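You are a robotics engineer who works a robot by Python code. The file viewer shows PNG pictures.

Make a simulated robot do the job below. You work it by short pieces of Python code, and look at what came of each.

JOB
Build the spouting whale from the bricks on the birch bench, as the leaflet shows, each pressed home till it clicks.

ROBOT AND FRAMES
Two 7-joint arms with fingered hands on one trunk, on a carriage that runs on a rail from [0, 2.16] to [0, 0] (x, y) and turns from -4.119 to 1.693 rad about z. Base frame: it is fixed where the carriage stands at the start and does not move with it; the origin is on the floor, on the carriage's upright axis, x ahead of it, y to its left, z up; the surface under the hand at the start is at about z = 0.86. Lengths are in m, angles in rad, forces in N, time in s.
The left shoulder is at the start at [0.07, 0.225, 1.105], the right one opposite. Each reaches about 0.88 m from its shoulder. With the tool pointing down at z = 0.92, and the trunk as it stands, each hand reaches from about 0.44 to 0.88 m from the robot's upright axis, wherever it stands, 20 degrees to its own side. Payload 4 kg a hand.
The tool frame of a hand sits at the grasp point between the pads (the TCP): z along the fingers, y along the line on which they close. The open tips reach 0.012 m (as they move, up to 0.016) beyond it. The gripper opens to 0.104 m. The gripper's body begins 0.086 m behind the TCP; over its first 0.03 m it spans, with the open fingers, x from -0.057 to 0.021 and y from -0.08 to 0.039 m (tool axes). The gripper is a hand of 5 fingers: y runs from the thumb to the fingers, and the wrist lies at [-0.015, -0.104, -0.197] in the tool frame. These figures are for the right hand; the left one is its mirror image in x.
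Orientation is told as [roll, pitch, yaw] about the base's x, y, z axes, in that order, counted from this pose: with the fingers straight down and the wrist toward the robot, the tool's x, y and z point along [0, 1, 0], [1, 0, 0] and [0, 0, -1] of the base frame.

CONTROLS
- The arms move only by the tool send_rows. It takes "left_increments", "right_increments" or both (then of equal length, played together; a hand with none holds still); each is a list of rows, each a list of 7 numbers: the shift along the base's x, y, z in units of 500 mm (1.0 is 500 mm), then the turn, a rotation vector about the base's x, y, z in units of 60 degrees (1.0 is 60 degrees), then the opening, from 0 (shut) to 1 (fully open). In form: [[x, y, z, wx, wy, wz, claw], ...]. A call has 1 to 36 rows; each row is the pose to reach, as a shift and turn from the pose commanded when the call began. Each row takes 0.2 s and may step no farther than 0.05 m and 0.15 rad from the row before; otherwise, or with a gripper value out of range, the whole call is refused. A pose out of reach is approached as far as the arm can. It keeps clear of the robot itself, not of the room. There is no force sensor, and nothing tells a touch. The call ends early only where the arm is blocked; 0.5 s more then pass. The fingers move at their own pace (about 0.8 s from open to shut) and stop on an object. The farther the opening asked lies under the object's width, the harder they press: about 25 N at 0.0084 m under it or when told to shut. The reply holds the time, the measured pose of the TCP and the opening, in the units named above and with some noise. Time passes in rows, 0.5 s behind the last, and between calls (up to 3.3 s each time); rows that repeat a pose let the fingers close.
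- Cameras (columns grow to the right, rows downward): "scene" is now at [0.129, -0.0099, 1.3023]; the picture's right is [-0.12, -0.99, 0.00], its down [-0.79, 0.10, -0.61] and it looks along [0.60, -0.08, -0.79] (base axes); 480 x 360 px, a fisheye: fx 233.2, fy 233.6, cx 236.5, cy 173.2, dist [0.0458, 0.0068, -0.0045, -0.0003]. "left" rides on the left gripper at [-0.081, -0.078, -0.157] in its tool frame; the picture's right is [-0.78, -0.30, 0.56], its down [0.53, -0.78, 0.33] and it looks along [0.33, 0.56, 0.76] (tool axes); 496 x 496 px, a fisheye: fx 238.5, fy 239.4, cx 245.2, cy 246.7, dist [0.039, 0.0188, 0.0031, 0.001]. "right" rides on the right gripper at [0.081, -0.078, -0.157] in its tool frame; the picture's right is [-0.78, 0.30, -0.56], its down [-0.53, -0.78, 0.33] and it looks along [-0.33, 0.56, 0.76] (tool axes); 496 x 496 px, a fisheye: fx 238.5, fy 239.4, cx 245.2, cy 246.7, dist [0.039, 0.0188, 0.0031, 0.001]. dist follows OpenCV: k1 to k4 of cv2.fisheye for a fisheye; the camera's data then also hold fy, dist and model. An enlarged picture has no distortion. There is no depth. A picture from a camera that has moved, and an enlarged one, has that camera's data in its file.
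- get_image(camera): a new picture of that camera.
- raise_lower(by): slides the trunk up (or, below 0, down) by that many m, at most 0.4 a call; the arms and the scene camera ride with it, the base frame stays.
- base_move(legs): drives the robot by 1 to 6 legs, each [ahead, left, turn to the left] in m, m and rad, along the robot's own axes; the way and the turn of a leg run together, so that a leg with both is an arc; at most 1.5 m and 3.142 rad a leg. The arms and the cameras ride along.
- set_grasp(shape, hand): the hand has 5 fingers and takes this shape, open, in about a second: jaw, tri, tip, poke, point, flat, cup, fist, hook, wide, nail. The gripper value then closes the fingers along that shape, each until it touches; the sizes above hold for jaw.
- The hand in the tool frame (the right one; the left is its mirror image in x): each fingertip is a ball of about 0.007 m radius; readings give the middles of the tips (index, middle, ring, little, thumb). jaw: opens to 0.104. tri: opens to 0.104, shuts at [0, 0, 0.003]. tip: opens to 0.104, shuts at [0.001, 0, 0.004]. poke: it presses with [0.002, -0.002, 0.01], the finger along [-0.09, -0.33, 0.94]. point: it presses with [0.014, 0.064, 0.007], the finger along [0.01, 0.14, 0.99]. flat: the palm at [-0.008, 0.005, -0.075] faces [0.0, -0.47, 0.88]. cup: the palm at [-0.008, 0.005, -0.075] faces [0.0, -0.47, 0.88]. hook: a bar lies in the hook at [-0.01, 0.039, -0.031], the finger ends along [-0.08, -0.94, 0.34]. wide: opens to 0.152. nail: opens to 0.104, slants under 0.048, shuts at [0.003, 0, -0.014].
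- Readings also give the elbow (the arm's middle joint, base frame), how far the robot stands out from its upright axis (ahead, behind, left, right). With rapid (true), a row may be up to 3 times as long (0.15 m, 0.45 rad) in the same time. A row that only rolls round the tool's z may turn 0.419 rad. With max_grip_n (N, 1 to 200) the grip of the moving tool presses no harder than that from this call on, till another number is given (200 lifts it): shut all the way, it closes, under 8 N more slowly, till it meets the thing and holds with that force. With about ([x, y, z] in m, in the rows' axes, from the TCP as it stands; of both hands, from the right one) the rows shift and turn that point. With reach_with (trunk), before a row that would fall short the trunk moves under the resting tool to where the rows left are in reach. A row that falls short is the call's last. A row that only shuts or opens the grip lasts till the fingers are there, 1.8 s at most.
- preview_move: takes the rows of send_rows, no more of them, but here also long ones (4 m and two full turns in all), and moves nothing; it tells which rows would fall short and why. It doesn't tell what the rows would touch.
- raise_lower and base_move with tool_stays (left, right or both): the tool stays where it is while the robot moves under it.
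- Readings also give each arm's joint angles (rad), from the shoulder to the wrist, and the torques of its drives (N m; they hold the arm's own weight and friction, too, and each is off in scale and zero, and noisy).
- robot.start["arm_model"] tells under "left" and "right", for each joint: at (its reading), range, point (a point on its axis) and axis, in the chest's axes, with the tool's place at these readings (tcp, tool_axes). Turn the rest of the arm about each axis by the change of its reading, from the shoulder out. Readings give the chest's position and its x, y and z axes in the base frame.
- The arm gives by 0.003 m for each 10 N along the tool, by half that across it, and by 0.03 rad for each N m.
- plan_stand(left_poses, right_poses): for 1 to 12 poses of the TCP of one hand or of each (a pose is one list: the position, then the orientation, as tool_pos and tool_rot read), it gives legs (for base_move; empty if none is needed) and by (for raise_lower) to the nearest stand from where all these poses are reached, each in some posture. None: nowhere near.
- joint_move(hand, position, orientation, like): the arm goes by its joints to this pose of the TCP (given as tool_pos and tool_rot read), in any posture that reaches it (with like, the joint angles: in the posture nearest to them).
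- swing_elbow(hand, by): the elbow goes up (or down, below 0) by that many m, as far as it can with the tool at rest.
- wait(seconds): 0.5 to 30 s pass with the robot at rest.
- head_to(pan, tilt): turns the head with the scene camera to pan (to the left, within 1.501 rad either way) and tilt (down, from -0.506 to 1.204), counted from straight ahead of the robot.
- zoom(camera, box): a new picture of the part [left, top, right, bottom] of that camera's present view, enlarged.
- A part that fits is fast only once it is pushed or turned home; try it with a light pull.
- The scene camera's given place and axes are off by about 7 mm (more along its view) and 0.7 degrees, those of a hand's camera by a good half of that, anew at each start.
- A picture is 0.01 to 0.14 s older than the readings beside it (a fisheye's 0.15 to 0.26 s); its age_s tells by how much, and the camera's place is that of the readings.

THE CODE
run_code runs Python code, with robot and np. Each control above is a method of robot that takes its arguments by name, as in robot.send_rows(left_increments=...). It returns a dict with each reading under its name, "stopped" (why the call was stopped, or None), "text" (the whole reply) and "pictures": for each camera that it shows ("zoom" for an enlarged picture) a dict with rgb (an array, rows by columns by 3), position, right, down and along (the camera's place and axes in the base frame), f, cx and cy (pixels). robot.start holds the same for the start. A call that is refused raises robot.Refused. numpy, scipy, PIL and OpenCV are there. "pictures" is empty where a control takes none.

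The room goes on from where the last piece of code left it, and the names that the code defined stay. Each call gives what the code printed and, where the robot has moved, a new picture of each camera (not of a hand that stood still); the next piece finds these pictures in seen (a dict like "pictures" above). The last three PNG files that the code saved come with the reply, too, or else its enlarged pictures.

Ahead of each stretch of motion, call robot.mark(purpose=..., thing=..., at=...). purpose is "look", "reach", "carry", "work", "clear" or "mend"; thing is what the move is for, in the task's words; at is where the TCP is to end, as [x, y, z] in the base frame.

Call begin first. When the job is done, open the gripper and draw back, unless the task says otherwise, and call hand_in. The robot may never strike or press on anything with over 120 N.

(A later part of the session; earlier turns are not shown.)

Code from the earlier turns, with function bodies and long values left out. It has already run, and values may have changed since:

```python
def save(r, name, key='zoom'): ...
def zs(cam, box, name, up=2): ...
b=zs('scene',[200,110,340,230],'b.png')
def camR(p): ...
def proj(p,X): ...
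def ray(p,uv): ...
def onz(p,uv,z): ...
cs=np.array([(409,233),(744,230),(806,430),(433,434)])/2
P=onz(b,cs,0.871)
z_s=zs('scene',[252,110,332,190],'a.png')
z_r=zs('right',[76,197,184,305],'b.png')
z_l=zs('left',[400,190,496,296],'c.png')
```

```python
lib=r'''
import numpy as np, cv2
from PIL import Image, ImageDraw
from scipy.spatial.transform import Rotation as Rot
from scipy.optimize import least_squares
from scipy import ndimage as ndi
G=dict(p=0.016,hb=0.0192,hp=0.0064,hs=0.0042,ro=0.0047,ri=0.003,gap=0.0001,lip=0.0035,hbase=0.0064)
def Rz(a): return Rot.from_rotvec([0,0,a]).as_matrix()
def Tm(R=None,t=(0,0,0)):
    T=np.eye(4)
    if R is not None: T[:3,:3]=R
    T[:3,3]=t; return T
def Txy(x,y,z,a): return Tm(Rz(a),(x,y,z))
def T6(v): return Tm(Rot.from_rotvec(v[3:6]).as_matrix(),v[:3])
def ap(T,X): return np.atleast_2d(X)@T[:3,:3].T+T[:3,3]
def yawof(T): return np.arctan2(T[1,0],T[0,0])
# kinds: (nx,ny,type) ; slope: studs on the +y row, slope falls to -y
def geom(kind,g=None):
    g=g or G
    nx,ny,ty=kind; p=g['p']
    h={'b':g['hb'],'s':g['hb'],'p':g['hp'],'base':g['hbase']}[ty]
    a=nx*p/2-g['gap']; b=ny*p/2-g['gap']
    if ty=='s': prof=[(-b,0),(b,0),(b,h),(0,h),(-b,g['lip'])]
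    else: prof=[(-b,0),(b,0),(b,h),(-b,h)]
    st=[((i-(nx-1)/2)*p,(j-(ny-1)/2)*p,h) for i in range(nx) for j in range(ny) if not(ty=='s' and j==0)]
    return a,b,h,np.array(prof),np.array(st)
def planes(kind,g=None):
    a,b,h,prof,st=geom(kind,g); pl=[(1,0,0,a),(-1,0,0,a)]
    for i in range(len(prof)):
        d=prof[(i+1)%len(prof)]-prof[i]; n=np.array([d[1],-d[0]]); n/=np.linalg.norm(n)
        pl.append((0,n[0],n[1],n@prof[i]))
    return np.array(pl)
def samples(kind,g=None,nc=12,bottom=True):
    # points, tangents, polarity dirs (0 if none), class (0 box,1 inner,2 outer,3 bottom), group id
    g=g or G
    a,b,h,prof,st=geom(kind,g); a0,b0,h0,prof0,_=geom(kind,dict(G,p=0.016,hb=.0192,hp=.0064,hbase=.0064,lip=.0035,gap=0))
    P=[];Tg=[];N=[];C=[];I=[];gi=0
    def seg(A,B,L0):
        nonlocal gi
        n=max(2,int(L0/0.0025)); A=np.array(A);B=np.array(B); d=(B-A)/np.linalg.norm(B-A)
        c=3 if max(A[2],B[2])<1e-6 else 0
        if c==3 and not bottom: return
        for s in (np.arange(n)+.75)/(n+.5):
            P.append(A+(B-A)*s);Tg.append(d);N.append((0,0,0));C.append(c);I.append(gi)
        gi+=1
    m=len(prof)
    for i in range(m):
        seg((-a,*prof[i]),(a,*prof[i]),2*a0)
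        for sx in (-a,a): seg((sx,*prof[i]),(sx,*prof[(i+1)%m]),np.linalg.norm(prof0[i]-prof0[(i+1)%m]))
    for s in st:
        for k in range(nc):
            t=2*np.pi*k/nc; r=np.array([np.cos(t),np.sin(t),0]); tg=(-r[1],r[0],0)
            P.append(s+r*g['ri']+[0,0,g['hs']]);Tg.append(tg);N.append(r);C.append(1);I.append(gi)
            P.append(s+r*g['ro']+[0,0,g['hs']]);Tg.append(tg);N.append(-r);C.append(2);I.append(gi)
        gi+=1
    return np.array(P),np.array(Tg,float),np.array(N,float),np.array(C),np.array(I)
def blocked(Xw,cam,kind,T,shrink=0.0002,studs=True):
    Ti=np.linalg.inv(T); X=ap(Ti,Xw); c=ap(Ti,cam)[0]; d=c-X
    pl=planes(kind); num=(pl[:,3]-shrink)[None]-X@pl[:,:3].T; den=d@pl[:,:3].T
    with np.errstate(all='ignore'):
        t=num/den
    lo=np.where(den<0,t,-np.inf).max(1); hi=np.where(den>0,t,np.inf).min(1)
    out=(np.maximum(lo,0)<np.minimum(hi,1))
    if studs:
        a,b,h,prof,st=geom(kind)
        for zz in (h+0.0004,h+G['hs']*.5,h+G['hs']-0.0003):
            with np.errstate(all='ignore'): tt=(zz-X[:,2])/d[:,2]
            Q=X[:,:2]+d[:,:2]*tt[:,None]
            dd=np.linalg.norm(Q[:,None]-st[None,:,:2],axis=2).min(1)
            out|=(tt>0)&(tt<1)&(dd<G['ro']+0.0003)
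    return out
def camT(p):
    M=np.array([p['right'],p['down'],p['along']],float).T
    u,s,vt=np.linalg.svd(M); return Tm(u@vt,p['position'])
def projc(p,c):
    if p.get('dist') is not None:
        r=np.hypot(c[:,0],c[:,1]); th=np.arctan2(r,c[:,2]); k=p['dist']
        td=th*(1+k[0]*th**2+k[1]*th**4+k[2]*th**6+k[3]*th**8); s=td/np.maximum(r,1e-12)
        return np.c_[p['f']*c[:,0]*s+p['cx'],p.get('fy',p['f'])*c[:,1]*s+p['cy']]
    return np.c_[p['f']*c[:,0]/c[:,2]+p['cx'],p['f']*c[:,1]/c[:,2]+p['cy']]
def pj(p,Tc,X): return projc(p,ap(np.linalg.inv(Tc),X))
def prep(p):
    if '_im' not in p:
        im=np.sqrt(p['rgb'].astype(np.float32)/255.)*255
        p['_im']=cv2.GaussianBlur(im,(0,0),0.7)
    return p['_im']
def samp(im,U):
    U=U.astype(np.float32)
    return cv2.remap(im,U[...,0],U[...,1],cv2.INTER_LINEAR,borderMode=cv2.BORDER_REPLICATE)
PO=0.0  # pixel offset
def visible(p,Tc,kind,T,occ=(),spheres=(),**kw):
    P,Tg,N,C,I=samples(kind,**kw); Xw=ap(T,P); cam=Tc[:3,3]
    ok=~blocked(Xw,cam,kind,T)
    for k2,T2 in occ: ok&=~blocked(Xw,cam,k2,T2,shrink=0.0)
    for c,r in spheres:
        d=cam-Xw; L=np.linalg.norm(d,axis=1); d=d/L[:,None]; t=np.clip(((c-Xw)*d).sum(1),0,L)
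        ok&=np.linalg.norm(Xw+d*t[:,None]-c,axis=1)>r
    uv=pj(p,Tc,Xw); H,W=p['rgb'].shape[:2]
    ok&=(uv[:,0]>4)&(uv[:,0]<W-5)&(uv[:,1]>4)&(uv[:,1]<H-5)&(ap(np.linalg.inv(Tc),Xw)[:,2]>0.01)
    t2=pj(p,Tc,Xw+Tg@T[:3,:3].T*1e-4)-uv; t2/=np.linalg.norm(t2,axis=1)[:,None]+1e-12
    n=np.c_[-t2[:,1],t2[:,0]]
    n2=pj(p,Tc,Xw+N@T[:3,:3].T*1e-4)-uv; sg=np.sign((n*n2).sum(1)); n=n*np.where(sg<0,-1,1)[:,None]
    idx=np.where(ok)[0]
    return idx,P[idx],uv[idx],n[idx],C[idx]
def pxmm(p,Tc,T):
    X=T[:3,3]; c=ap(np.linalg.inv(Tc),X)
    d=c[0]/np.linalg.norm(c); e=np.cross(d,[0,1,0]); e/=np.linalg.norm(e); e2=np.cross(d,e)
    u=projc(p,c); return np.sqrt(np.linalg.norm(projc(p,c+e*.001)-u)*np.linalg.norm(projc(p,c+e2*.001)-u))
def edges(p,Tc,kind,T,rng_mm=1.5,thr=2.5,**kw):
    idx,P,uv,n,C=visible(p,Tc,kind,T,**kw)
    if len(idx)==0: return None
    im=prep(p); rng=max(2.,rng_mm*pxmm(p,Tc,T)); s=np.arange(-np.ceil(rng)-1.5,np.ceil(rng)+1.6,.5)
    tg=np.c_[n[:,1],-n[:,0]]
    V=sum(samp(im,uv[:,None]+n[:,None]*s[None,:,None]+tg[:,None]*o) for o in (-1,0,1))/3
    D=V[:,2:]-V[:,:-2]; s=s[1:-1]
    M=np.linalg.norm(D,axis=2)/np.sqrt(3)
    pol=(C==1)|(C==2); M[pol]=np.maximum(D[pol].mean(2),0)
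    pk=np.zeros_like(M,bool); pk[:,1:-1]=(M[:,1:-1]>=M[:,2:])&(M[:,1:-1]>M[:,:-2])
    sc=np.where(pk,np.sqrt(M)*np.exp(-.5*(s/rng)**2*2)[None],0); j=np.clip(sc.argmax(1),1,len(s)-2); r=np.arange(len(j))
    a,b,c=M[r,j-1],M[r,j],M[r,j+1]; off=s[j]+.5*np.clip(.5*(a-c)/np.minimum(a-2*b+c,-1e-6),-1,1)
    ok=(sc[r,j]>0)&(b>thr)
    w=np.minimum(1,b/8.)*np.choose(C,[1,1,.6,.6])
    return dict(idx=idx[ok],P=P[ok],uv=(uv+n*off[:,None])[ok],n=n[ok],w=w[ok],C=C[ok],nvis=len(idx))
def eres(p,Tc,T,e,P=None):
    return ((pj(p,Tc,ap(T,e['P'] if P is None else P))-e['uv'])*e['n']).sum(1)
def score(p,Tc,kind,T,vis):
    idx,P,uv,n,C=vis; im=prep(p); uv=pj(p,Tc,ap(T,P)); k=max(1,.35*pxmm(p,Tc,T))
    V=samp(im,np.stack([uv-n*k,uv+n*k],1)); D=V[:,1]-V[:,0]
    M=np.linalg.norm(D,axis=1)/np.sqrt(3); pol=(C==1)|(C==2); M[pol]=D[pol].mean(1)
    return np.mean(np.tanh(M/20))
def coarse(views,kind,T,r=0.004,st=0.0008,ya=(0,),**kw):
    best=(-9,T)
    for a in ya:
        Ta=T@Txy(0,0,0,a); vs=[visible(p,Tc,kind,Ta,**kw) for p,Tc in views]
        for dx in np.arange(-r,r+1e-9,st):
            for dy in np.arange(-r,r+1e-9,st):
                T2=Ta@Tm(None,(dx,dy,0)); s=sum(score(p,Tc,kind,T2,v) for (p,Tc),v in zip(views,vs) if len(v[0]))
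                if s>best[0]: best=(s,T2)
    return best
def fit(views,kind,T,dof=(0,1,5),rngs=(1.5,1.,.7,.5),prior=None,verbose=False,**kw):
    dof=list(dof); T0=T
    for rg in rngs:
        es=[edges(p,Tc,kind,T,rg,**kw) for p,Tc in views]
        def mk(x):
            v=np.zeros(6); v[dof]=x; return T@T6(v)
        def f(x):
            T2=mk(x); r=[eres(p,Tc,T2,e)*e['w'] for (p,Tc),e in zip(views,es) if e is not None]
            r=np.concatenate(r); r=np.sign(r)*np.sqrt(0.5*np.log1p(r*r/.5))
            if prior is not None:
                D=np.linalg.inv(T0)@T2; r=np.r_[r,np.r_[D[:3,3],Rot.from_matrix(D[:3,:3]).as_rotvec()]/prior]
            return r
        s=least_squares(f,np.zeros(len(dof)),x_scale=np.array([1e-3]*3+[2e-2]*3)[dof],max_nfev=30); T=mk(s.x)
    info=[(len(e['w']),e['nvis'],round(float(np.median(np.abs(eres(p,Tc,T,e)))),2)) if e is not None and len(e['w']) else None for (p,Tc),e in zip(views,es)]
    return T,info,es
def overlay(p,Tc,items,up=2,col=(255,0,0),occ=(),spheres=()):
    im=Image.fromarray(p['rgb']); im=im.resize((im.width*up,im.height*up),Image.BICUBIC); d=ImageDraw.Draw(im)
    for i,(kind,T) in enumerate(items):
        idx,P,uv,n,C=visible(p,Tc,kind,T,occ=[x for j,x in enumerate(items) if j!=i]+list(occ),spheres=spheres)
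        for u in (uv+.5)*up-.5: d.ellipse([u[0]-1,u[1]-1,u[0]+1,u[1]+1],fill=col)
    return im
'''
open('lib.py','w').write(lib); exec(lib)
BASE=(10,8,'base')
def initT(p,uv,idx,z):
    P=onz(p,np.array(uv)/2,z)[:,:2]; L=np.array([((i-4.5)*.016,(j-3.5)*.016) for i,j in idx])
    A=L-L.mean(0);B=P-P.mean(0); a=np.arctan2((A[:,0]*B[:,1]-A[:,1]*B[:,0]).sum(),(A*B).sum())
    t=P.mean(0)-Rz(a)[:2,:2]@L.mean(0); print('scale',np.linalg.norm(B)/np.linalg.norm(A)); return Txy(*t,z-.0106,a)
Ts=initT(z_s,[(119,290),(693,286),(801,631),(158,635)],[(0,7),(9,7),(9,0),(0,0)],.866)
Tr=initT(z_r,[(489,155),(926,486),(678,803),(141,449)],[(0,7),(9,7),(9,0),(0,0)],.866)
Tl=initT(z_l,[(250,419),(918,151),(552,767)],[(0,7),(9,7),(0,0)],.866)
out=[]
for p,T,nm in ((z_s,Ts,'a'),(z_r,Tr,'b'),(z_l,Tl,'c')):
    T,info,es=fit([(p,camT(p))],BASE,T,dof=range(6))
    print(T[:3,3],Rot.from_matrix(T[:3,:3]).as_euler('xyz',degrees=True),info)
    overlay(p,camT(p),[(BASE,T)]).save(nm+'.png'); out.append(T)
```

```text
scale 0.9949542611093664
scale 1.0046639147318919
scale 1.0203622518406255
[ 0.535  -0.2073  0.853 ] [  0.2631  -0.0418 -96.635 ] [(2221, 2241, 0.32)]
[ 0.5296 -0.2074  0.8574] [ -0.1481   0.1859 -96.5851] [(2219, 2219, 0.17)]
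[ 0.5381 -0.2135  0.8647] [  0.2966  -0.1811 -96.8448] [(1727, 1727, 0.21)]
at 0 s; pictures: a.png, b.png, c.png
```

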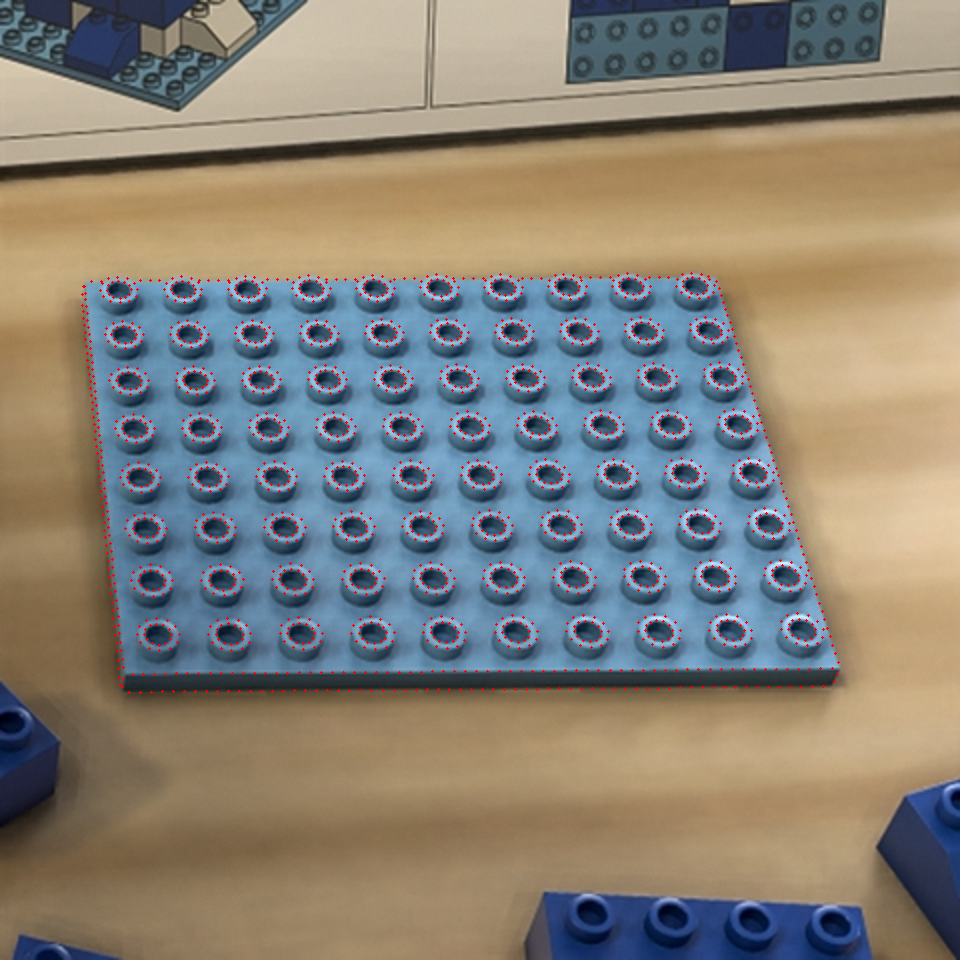

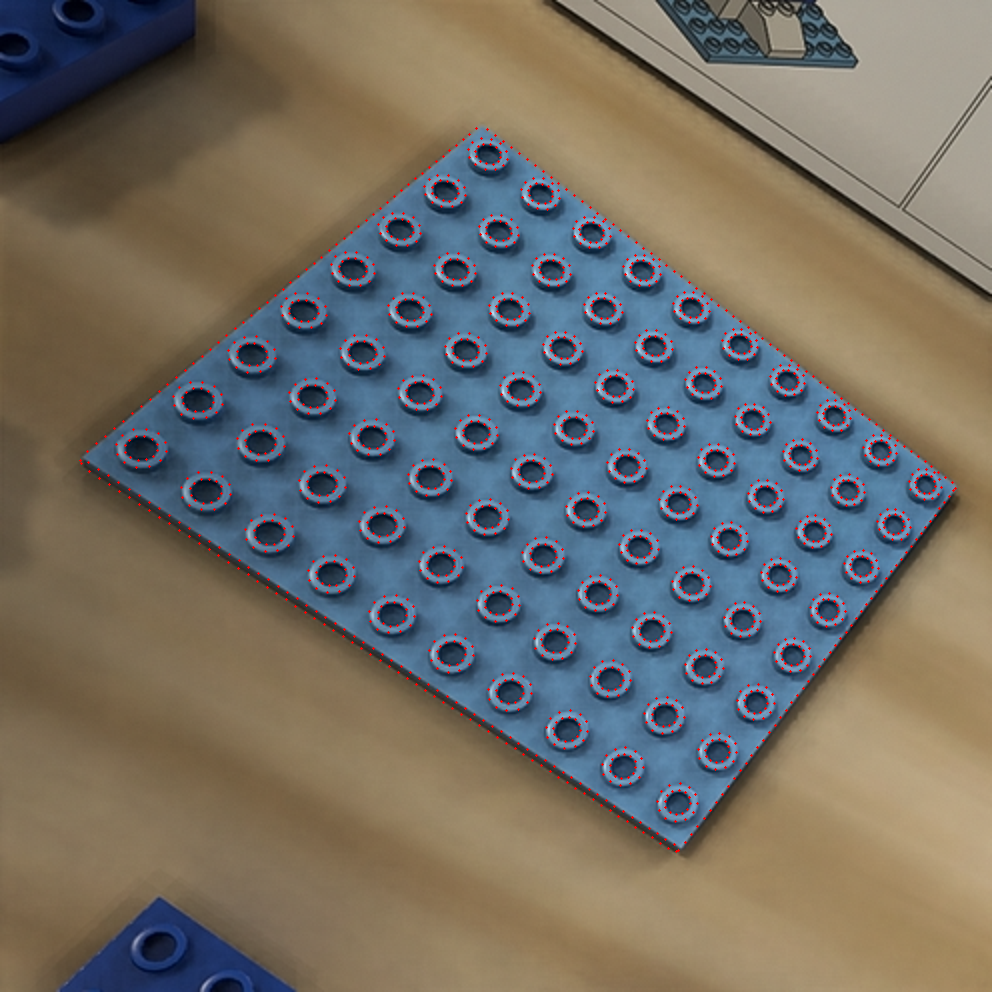

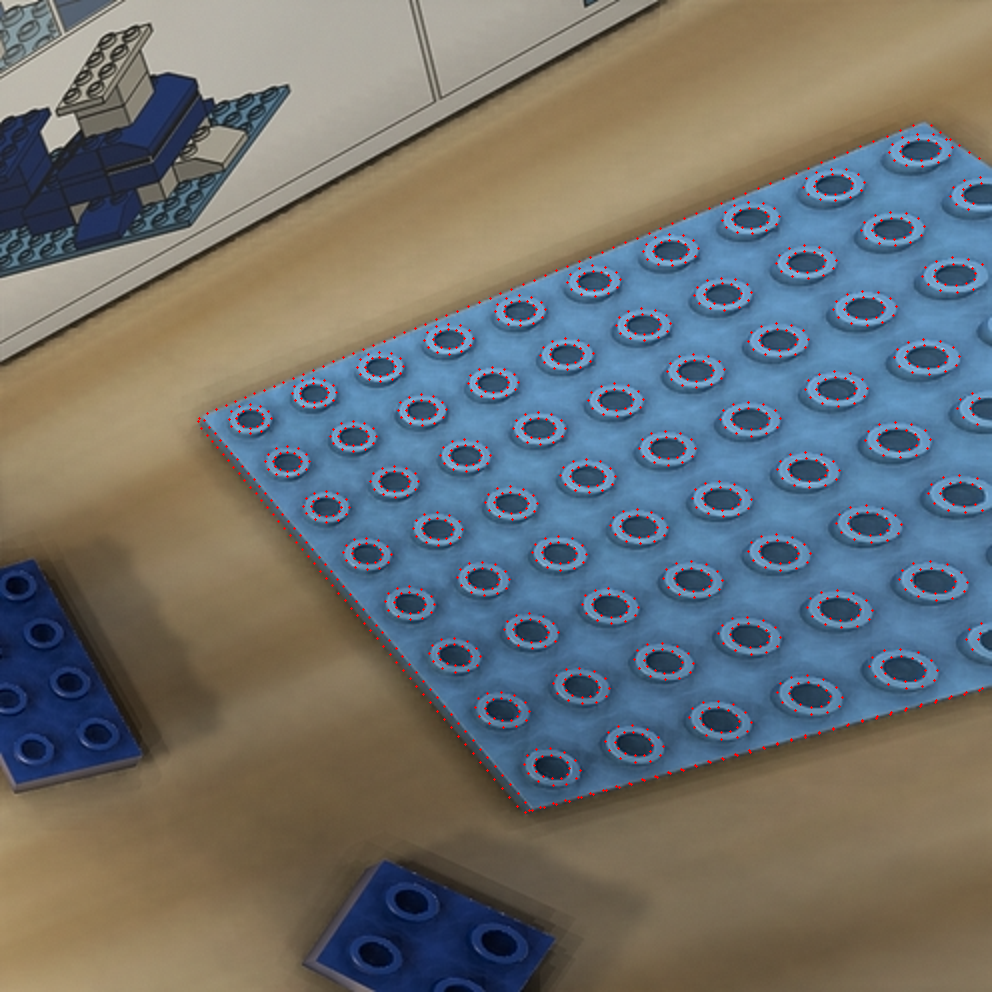

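```python
B24=(4,2,'b');B22=(2,2,'b');P24=(4,2,'p');S24=(4,2,'s');S22=(2,2,'s')
PL_s,PL_r,PL_l=out
def zoom_at(cam,X,half,ref=None):
    ref=ref or robot.start['pictures'][cam]
    u=proj(ref,X)[0]; H,W=ref['rgb'].shape[:2]
    l=int(round(np.clip(u[0]-half,0,W-2*half))); t=int(round(np.clip(u[1]-half,0,H-2*half)))
    r=robot.zoom(camera=cam,box=[l,t,l+2*half,t+2*half]); p=r['pictures']['zoom']; p['_r']={k:v for k,v in r.items() if k!='pictures'}; return p
s0=robot.start['pictures']['scene']
px=dict(A=(104,137),B=(175,140),C=(132,160),D=(124,183),E=(154,193),F=(91,204),G=(117,208),H=(55,230),I=(231,143),J=(248,172),K=(223,204),L=(265,198),M=(312,192),N=(341,180),O=(371,130),P=(368,143),Q=(362,159),R=(387,173),S=(374,188),T=(417,182))
kind=dict(A=S24,B=B24,C=B22,D=B24,E=S24,F=P24,G=B22,H=B22,I=B24,J=B22,K=B22,L=P24,M=B24,N=S24,O=S22,P=B24,Q=S22,R=S22,S=P24,T=P24)
col=dict(A='blue',B='white',C='blue',D='blue',E='blue',F='black',G='white',H='blue',I='blue',J='blue',K='white',L='blue',M='blue',N='blue',O='blue',P='white',Q='white',R='blue',S='blue',T='white')
ZS={};X0={}
for k in px:
    h=0.006 if kind[k][2]=='p' else 0.012
    X0[k]=onz(s0,px[k],.853+h)[0]
    ZS[k]=zoom_at('scene',X0[k],30)
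# top-down rectified crops
def rect(p,Tc,c,z,half=0.045,n=240):
    g=np.linspace(half,-half,n); X=np.stack([c[0]+g[:,None]+0*g[None],c[1]+g[None]+0*g[:,None],np.full((n,n),z)],-1).reshape(-1,3)
    return samp(p['rgb'],pj(p,Tc,X).reshape(n,n,2))
ims=[]
for k in px:
    h=0.0064 if kind[k][2]=='p' else 0.0192
    im=rect(ZS[k],camT(ZS[k]),X0[k],.853+h+.004).copy(); cv2.putText(im,k,(5,25),0,.8,(255,0,0),2); ims.append(im); print(k,X0[k])
Image.fromarray(np.vstack([np.hstack(ims[i*5:i*5+5]) for i in range(4)])).save('a.png')
```

```text
A [0.6484 0.3289 0.865 ]
B [0.5957 0.1006 0.865 ]
C [0.5393 0.2156 0.865 ]
D [0.4661 0.2255 0.865 ]
E [0.4285 0.1437 0.865 ]
F [0.4168 0.3112 0.859 ]
G [0.3963 0.2322 0.865 ]
H [0.3467 0.3984 0.865 ]
I [ 0.5628 -0.0499  0.865 ]
J [ 0.4618 -0.0793  0.865 ]
K [ 0.3823 -0.0124  0.865 ]
L [ 0.3892 -0.1067  0.859 ]
M [ 0.3861 -0.2169  0.865 ]
N [ 0.4088 -0.3033  0.865 ]
O [ 0.5782 -0.4924  0.865 ]
P [ 0.5241 -0.4492  0.865 ]
Q [ 0.4672 -0.3966  0.865 ]
R [ 0.4117 -0.4535  0.865 ]
S [ 0.376  -0.3916  0.859 ]
T [ 0.3721 -0.551   0.859 ]
at 0 s; pictures: a.png
```

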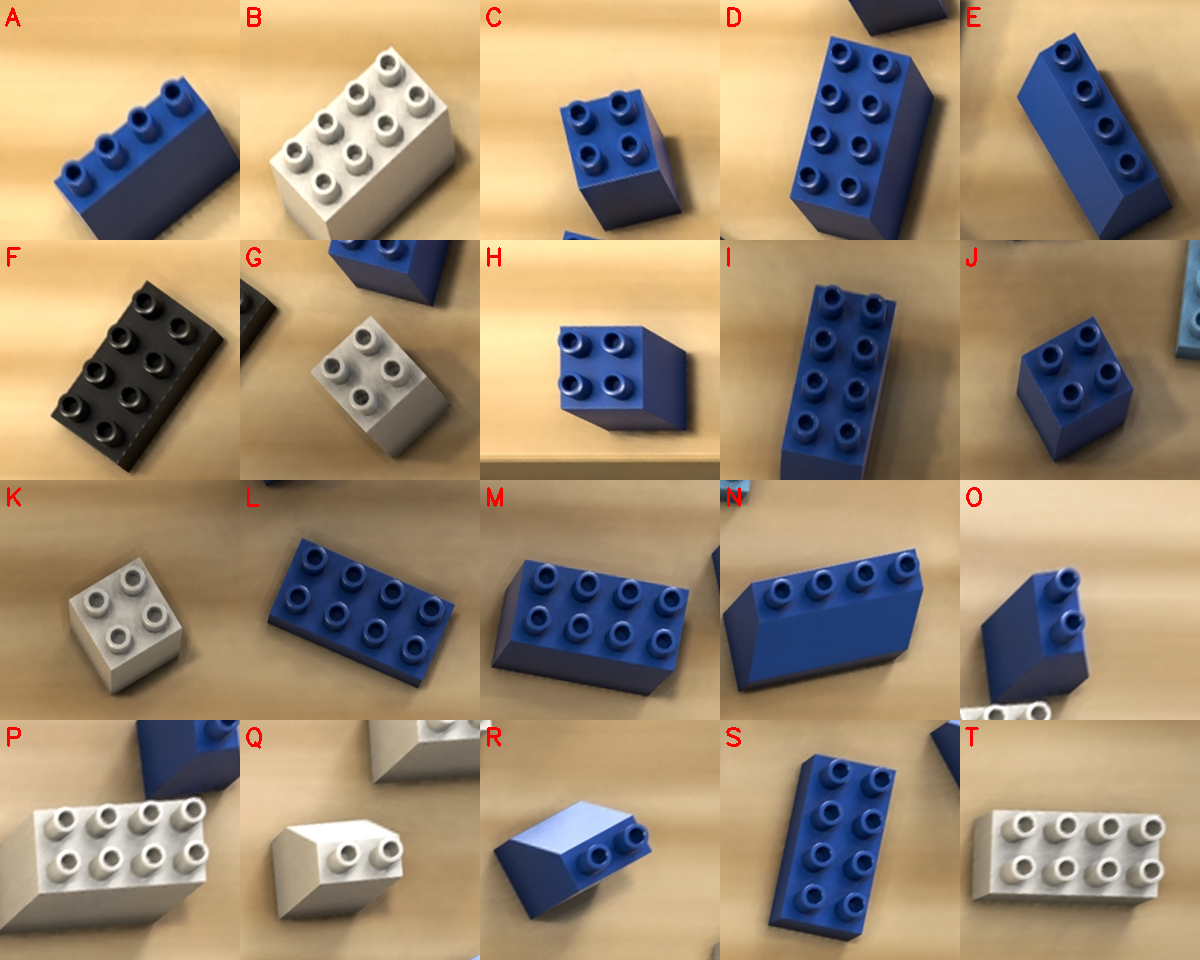

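```python
st2=dict(A=((175,93),(73,173)),B=((294,157),(389,65)),C=((578,114),(619,104)),D=((807,177),(839,55)),E=((1064,53),(1128,164)),F=((71,407),(143,302)),G=((332,369),(364,339)),H=((569,342),(613,342)),I=((805,426),(831,300)),J=((1049,357),(1087,336)),K=((96,602),(132,579)),L=((314,557),(431,611)),M=((546,576),(672,599)),N=((781,592),(905,566)),O=((1072,622),(1067,580)),P=((64,821),(192,810)),Q=((389,849),(347,854)),R=((636,835),(598,857)),S=((813,897),(838,772)),T=((1024,825),(1151,828)))
# scene camera corrected so that the plate lies level at the mean place
PL=Txy(.5335,-.209,.858,np.radians(-96.65))
Dcam={'scene':PL@np.linalg.inv(PL_s),'right':PL@np.linalg.inv(PL_r),'left':PL@np.linalg.inv(PL_l)}
pose={}
for n,k in enumerate(px):
    o=np.array([(n%5)*240,(n//5)*240]); q=[]
    h=(0.0064 if kind[k][2]=='p' else 0.0192)+.004
    for s in st2[k]:
        u=np.array(s)-o; X=np.array([X0[k][0]+.045-u[1]*.09/239,X0[k][1]+.045-u[0]*.09/239,.853+h])
        uv=pj(ZS[k],camT(ZS[k]),X); Tc=Dcam['scene']@camT(ZS[k])
        pp=dict(ZS[k],position=Tc[:3,3],right=Tc[:3,0],down=Tc[:3,1],along=Tc[:3,2]); q.append(onz(pp,uv,.858+h)[0])
    d=q[1]-q[0]; a=np.arctan2(d[1],d[0]); c=(q[0]+q[1])/2-Rz(a)@[0,.008,0]
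    T=Txy(c[0],c[1],.858,a)
    T,info,es=fit([(ZS[k],Tc)],kind[k],T); pose[k]=T
    print(k,kind[k],T[:3,3],round(np.degrees(yawof(T)),1),info)
def sheet(items,name,ncol=5,size=300):
    ims=[]
    for p,Tc,k,T in items:
        im=overlay(p,Tc,[(k,T)]); uv=pj(p,Tc,ap(T,[0,0,.01]))[0]*2; r=2*pxmm(p,Tc,T)*(50 if k[0]==4 else 32)
        ims.append(np.array(im.crop((uv[0]-r,uv[1]-r,uv[0]+r,uv[1]+r)).resize((size,size),Image.LANCZOS)))
    while len(ims)%ncol: ims.append(np.zeros_like(ims[0]))
    Image.fromarray(np.vstack([np.hstack(ims[i:i+ncol]) for i in range(0,len(ims),ncol)])).save(name)
sheet([(ZS[k],Dcam['scene']@camT(ZS[k]),kind[k],pose[k]) for k in px],'a.png')
ZH={}
for cam,ks in (('right','BIJLMNOPQST'),('left','BDEFGHIJK')):
    it=[]
    for k in ks:
        p=zoom_at(cam,pose[k][:3,3]+[0,0,.01],34); ZH[cam,k]=p
        it.append((p,Dcam[cam]@camT(p),kind[k],pose[k]))
    sheet(it,cam+'.png',4)
```

```text
A (4, 2, 's') [0.6488 0.3309 0.858 ] 128.8 [(181, 205, 0.49)]
B (4, 2, 'b') [0.5935 0.1005 0.858 ] -47.0 [(295, 314, 0.33)]
C (2, 2, 'b') [0.535  0.2128 0.858 ] -76.5 [(174, 183, 0.39)]
D (4, 2, 'b') [0.4657 0.2226 0.858 ] -14.5 [(294, 321, 0.48)]
E (4, 2, 's') [0.4285 0.1432 0.858 ] -149.8 [(230, 247, 0.35)]
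F (4, 2, 'p') [0.4141 0.3085 0.858 ] -35.7 [(274, 299, 0.45)]
G (2, 2, 'b') [0.3929 0.2303 0.858 ] -47.4 [(168, 174, 0.22)]
H (2, 2, 'b') [0.3454 0.4015 0.858 ] -90.2 [(167, 184, 0.37)]
I (4, 2, 'b') [ 0.5597 -0.0515  0.858 ] -11.7 [(312, 319, 0.51)]
J (2, 2, 'b') [ 0.4591 -0.0809  0.858 ] -61.4 [(188, 189, 0.54)]
K (2, 2, 'b') [ 0.3786 -0.0163  0.858 ] -59.0 [(189, 189, 0.42)]
L (4, 2, 'p') [ 0.3871 -0.1104  0.858 ] -113.4 [(298, 299, 0.4)]
M (4, 2, 'b') [ 0.3817 -0.2209  0.858 ] -100.5 [(324, 324, 0.41)]
N (4, 2, 's') [ 0.4078 -0.3088  0.858 ] -78.1 [(230, 245, 0.54)]
O (2, 2, 's') [ 0.5766 -0.498   0.858 ] 7.5 [(110, 124, 0.45)]
P (4, 2, 'b') [ 0.5238 -0.4547  0.858 ] -85.9 [(302, 312, 0.29)]
Q (2, 2, 's') [ 0.4694 -0.4012  0.858 ] 95.5 [(119, 150, 0.38)]
R (2, 2, 's') [ 0.4151 -0.4582  0.858 ] 118.5 [(139, 150, 0.35)]
S (4, 2, 'p') [ 0.3754 -0.3966  0.858 ] -11.7 [(289, 304, 0.36)]
T (4, 2, 'p') [ 0.3677 -0.5561  0.858 ] -91.6 [(301, 302, 0.25)]
at 0 s; pictures: a.png, right.png, left.png
```

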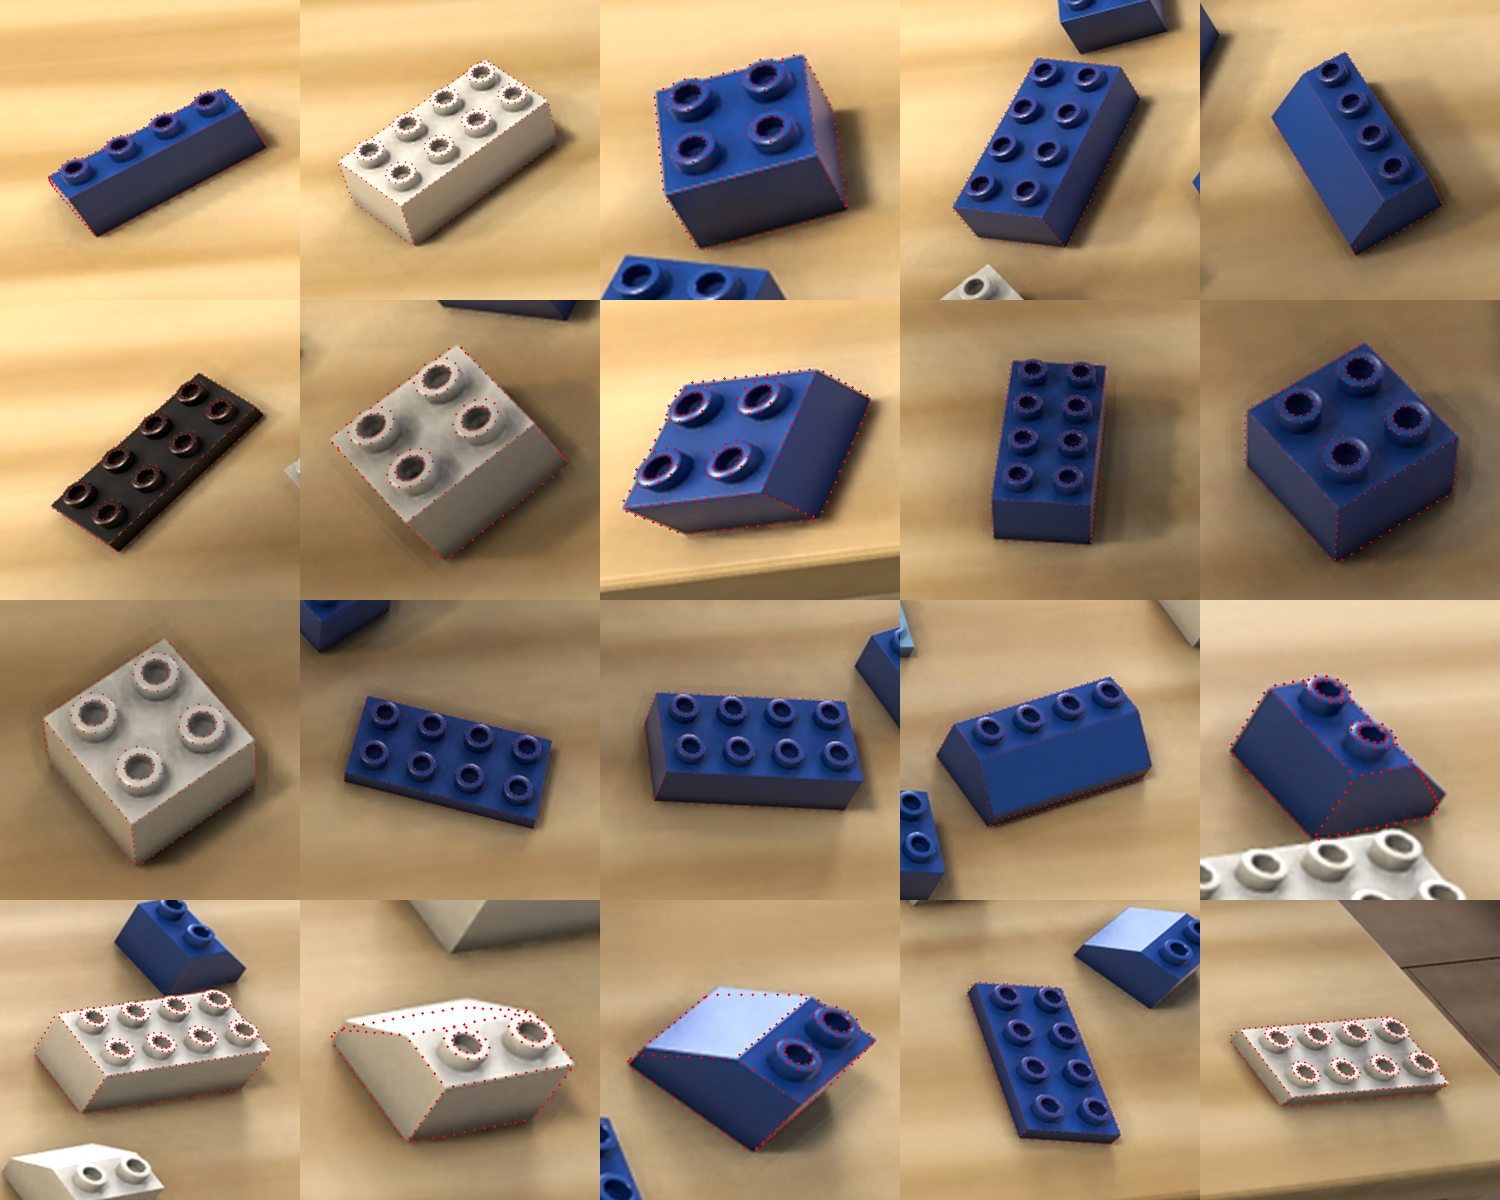

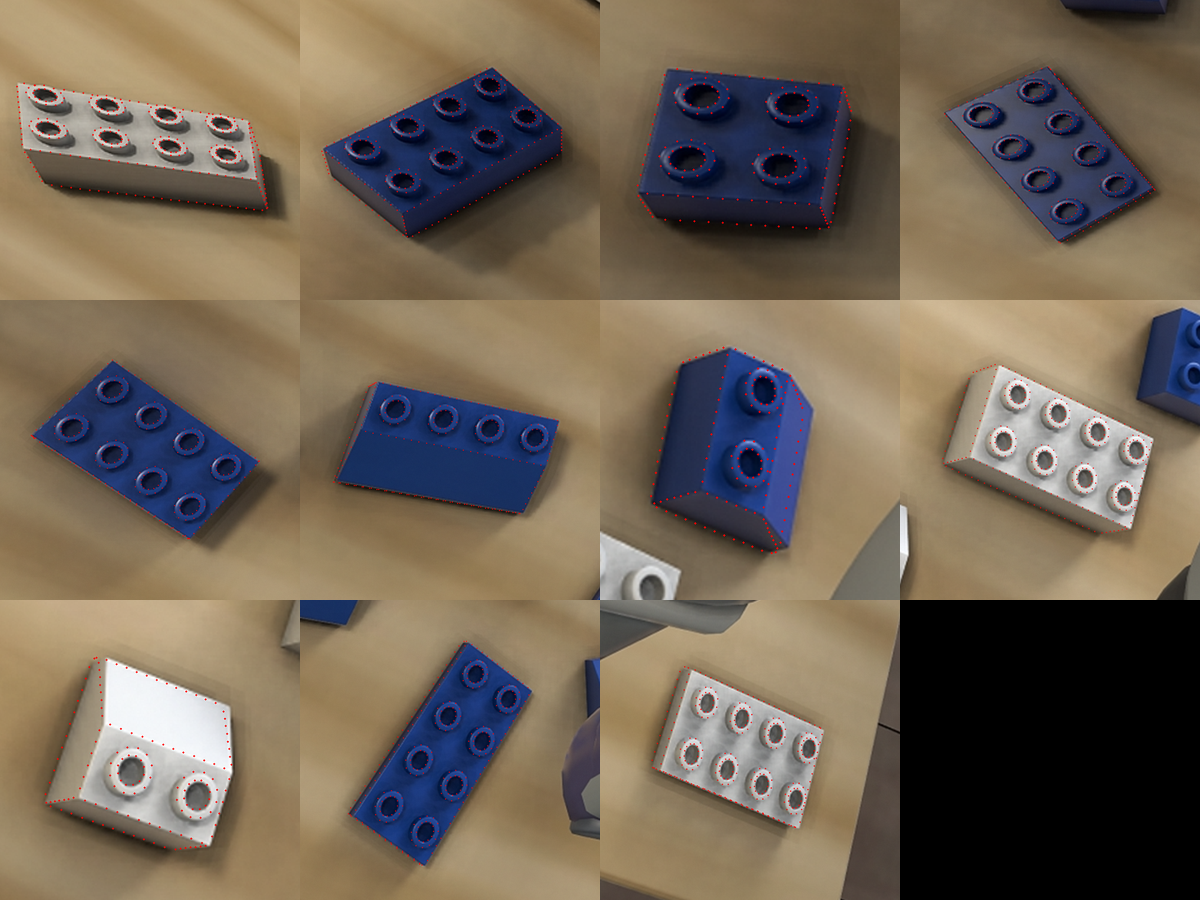

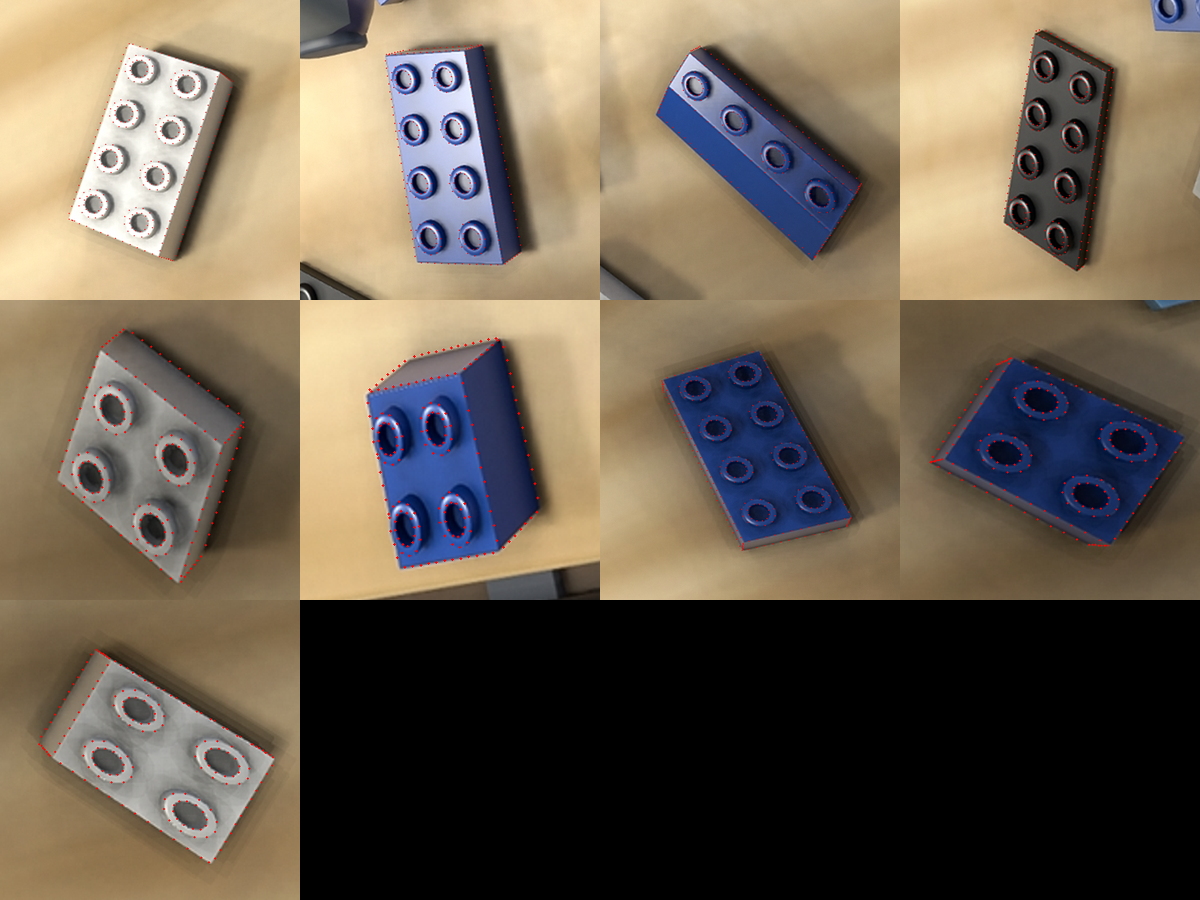

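```python
kind['PL']=BASE; pose['PL']=PL.copy()
obs=[('scene',k,ZS[k]) for k in px]+[(c,k,p) for (c,k),p in ZH.items()]+[('scene','PL',z_s),('right','PL',z_r),('left','PL',z_l)]
G['lip']=0.006
gk=['hb','hp','hs','ro','ri','gap','lip','hbase']; cams=['scene','right','left']; ks=list(pose)
for it in range(4):
    E=[edges(p,Dcam[c]@camT(p),kind[k],pose[k],[1.2,.8,.6,.5][it]) for c,k,p in obs]
    J={}
    for kd in set(kind.values()):
        P0=samples(kd)[0]; J[kd]=np.stack([(samples(kd,dict(G,**{g:G[g]+1e-5}))[0]-P0)/1e-5 for g in gk],-1)
    kk=[k for k in ks if k!='PL']
    def unpack(x):
        dg=x[:8]; D={c:Dcam[c]@camT(robot.start['pictures'][c])@T6(x[8+6*i:14+6*i])@np.linalg.inv(camT(robot.start['pictures'][c])) for i,c in enumerate(cams)}
        ps={k:pose[k]@Txy(x[26+3*i],x[27+3*i],0,x[28+3*i]) for i,k in enumerate(kk)}; ps['PL']=pose['PL']; return dg,D,ps
    def f(x):
        dg,D,ps=unpack(x); r=[]
        for (c,k,p),e in zip(obs,E):
            r.append(eres(p,D[c]@camT(p),ps[k],e,e['P']+J[kind[k]][e['idx']]@dg)*e['w']/pxmm(p,camT(p),pose[k])*2.5)
        r=np.concatenate(r); return np.sign(r)*np.sqrt(.3*np.log1p(r*r/.3))
    s=least_squares(f,np.zeros(26+3*len(kk)),x_scale=1e-3,max_nfev=6)
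    dg,Dcam,ps=unpack(s.x); pose.update(ps)
    for g,d in zip(gk,dg): G[g]+=d
    print({k:round(v*1000,2) for k,v in G.items()},np.median(abs(s.fun)))
for c in cams:
    T=camT(robot.start['pictures'][c]); D=np.linalg.inv(T)@Dcam[c]@T
    print(c,D[:3,3]*1000,np.degrees(Rot.from_matrix(D[:3,:3]).as_rotvec()))
for k in ks: print(k,kind[k],pose[k][:3,3],round(np.degrees(yawof(pose[k])),1))
sheet([(ZS[k],Dcam['scene']@camT(ZS[k]),kind[k],pose[k]) for k in 'ENOQRMLK'],'a.png',4,380)
```

```text
{'p': 16.0, 'hb': np.float64(18.83), 'hp': np.float64(6.06), 'hs': np.float64(4.2), 'ro': np.float64(4.59), 'ri': np.float64(2.89), 'gap': np.float64(0.25), 'lip': np.float64(6.65), 'hbase': np.float64(6.07)} 0.12967574513960406
{'p': 16.0, 'hb': np.float64(18.8), 'hp': np.float64(6.03), 'hs': np.float64(4.2), 'ro': np.float64(4.59), 'ri': np.float64(2.89), 'gap': np.float64(0.25), 'lip': np.float64(6.58), 'hbase': np.float64(6.05)} 0.12555561374288465
{'p': 16.0, 'hb': np.float64(18.8), 'hp': np.float64(6.04), 'hs': np.float64(4.2), 'ro': np.float64(4.59), 'ri': np.float64(2.89), 'gap': np.float64(0.25), 'lip': np.float64(6.57), 'hbase': np.float64(6.05)} 0.1257999055247295
{'p': 16.0, 'hb': np.float64(18.8), 'hp': np.float64(6.04), 'hs': np.float64(4.2), 'ro': np.float64(4.59), 'ri': np.float64(2.89), 'gap': np.float64(0.26), 'lip': np.float64(6.57), 'hbase': np.float64(6.05)} 0.12553625735955368
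scene [ 1.9575 -5.5289 -4.5873] [-0.3356 -0.001   0.0373]
right [ 0.5716 -2.6147  2.1839] [-0.0272  0.2178 -0.0419]
left [2.5142 5.7438 3.6607] [-0.3549 -0.102   0.0799]
A (4, 2, 's') [0.6485 0.3305 0.858 ] 128.8
B (4, 2, 'b') [0.5934 0.1002 0.858 ] -47.1
C (2, 2, 'b') [0.5351 0.2125 0.858 ] -76.6
D (4, 2, 'b') [0.4659 0.2224 0.858 ] -14.6
E (4, 2, 's') [0.4287 0.1432 0.858 ] -149.8
F (4, 2, 'p') [0.4143 0.3084 0.858 ] -35.8
G (2, 2, 'b') [0.3932 0.2302 0.858 ] -47.5
H (2, 2, 'b') [0.3457 0.4014 0.858 ] -89.9
I (4, 2, 'b') [ 0.5597 -0.0518  0.858 ] -11.9
J (2, 2, 'b') [ 0.4593 -0.081   0.858 ] -61.2
K (2, 2, 'b') [ 0.3789 -0.0163  0.858 ] -59.0
L (4, 2, 'p') [ 0.3872 -0.1104  0.858 ] -113.4
M (4, 2, 'b') [ 0.3819 -0.221   0.858 ] -100.5
N (4, 2, 's') [ 0.4082 -0.3087  0.858 ] -78.2
O (2, 2, 's') [ 0.5766 -0.4977  0.858 ] 7.6
P (4, 2, 'b') [ 0.5238 -0.4548  0.858 ] -85.9
Q (2, 2, 's') [ 0.4693 -0.4012  0.858 ] 95.4
R (2, 2, 's') [ 0.4151 -0.4583  0.858 ] 118.4
S (4, 2, 'p') [ 0.3757 -0.3967  0.858 ] -11.6
T (4, 2, 'p') [ 0.3678 -0.5561  0.858 ] -91.6
PL (10, 8, 'base') [ 0.5335 -0.209   0.858 ] -96.6
at 0 s; pictures: a.png
```

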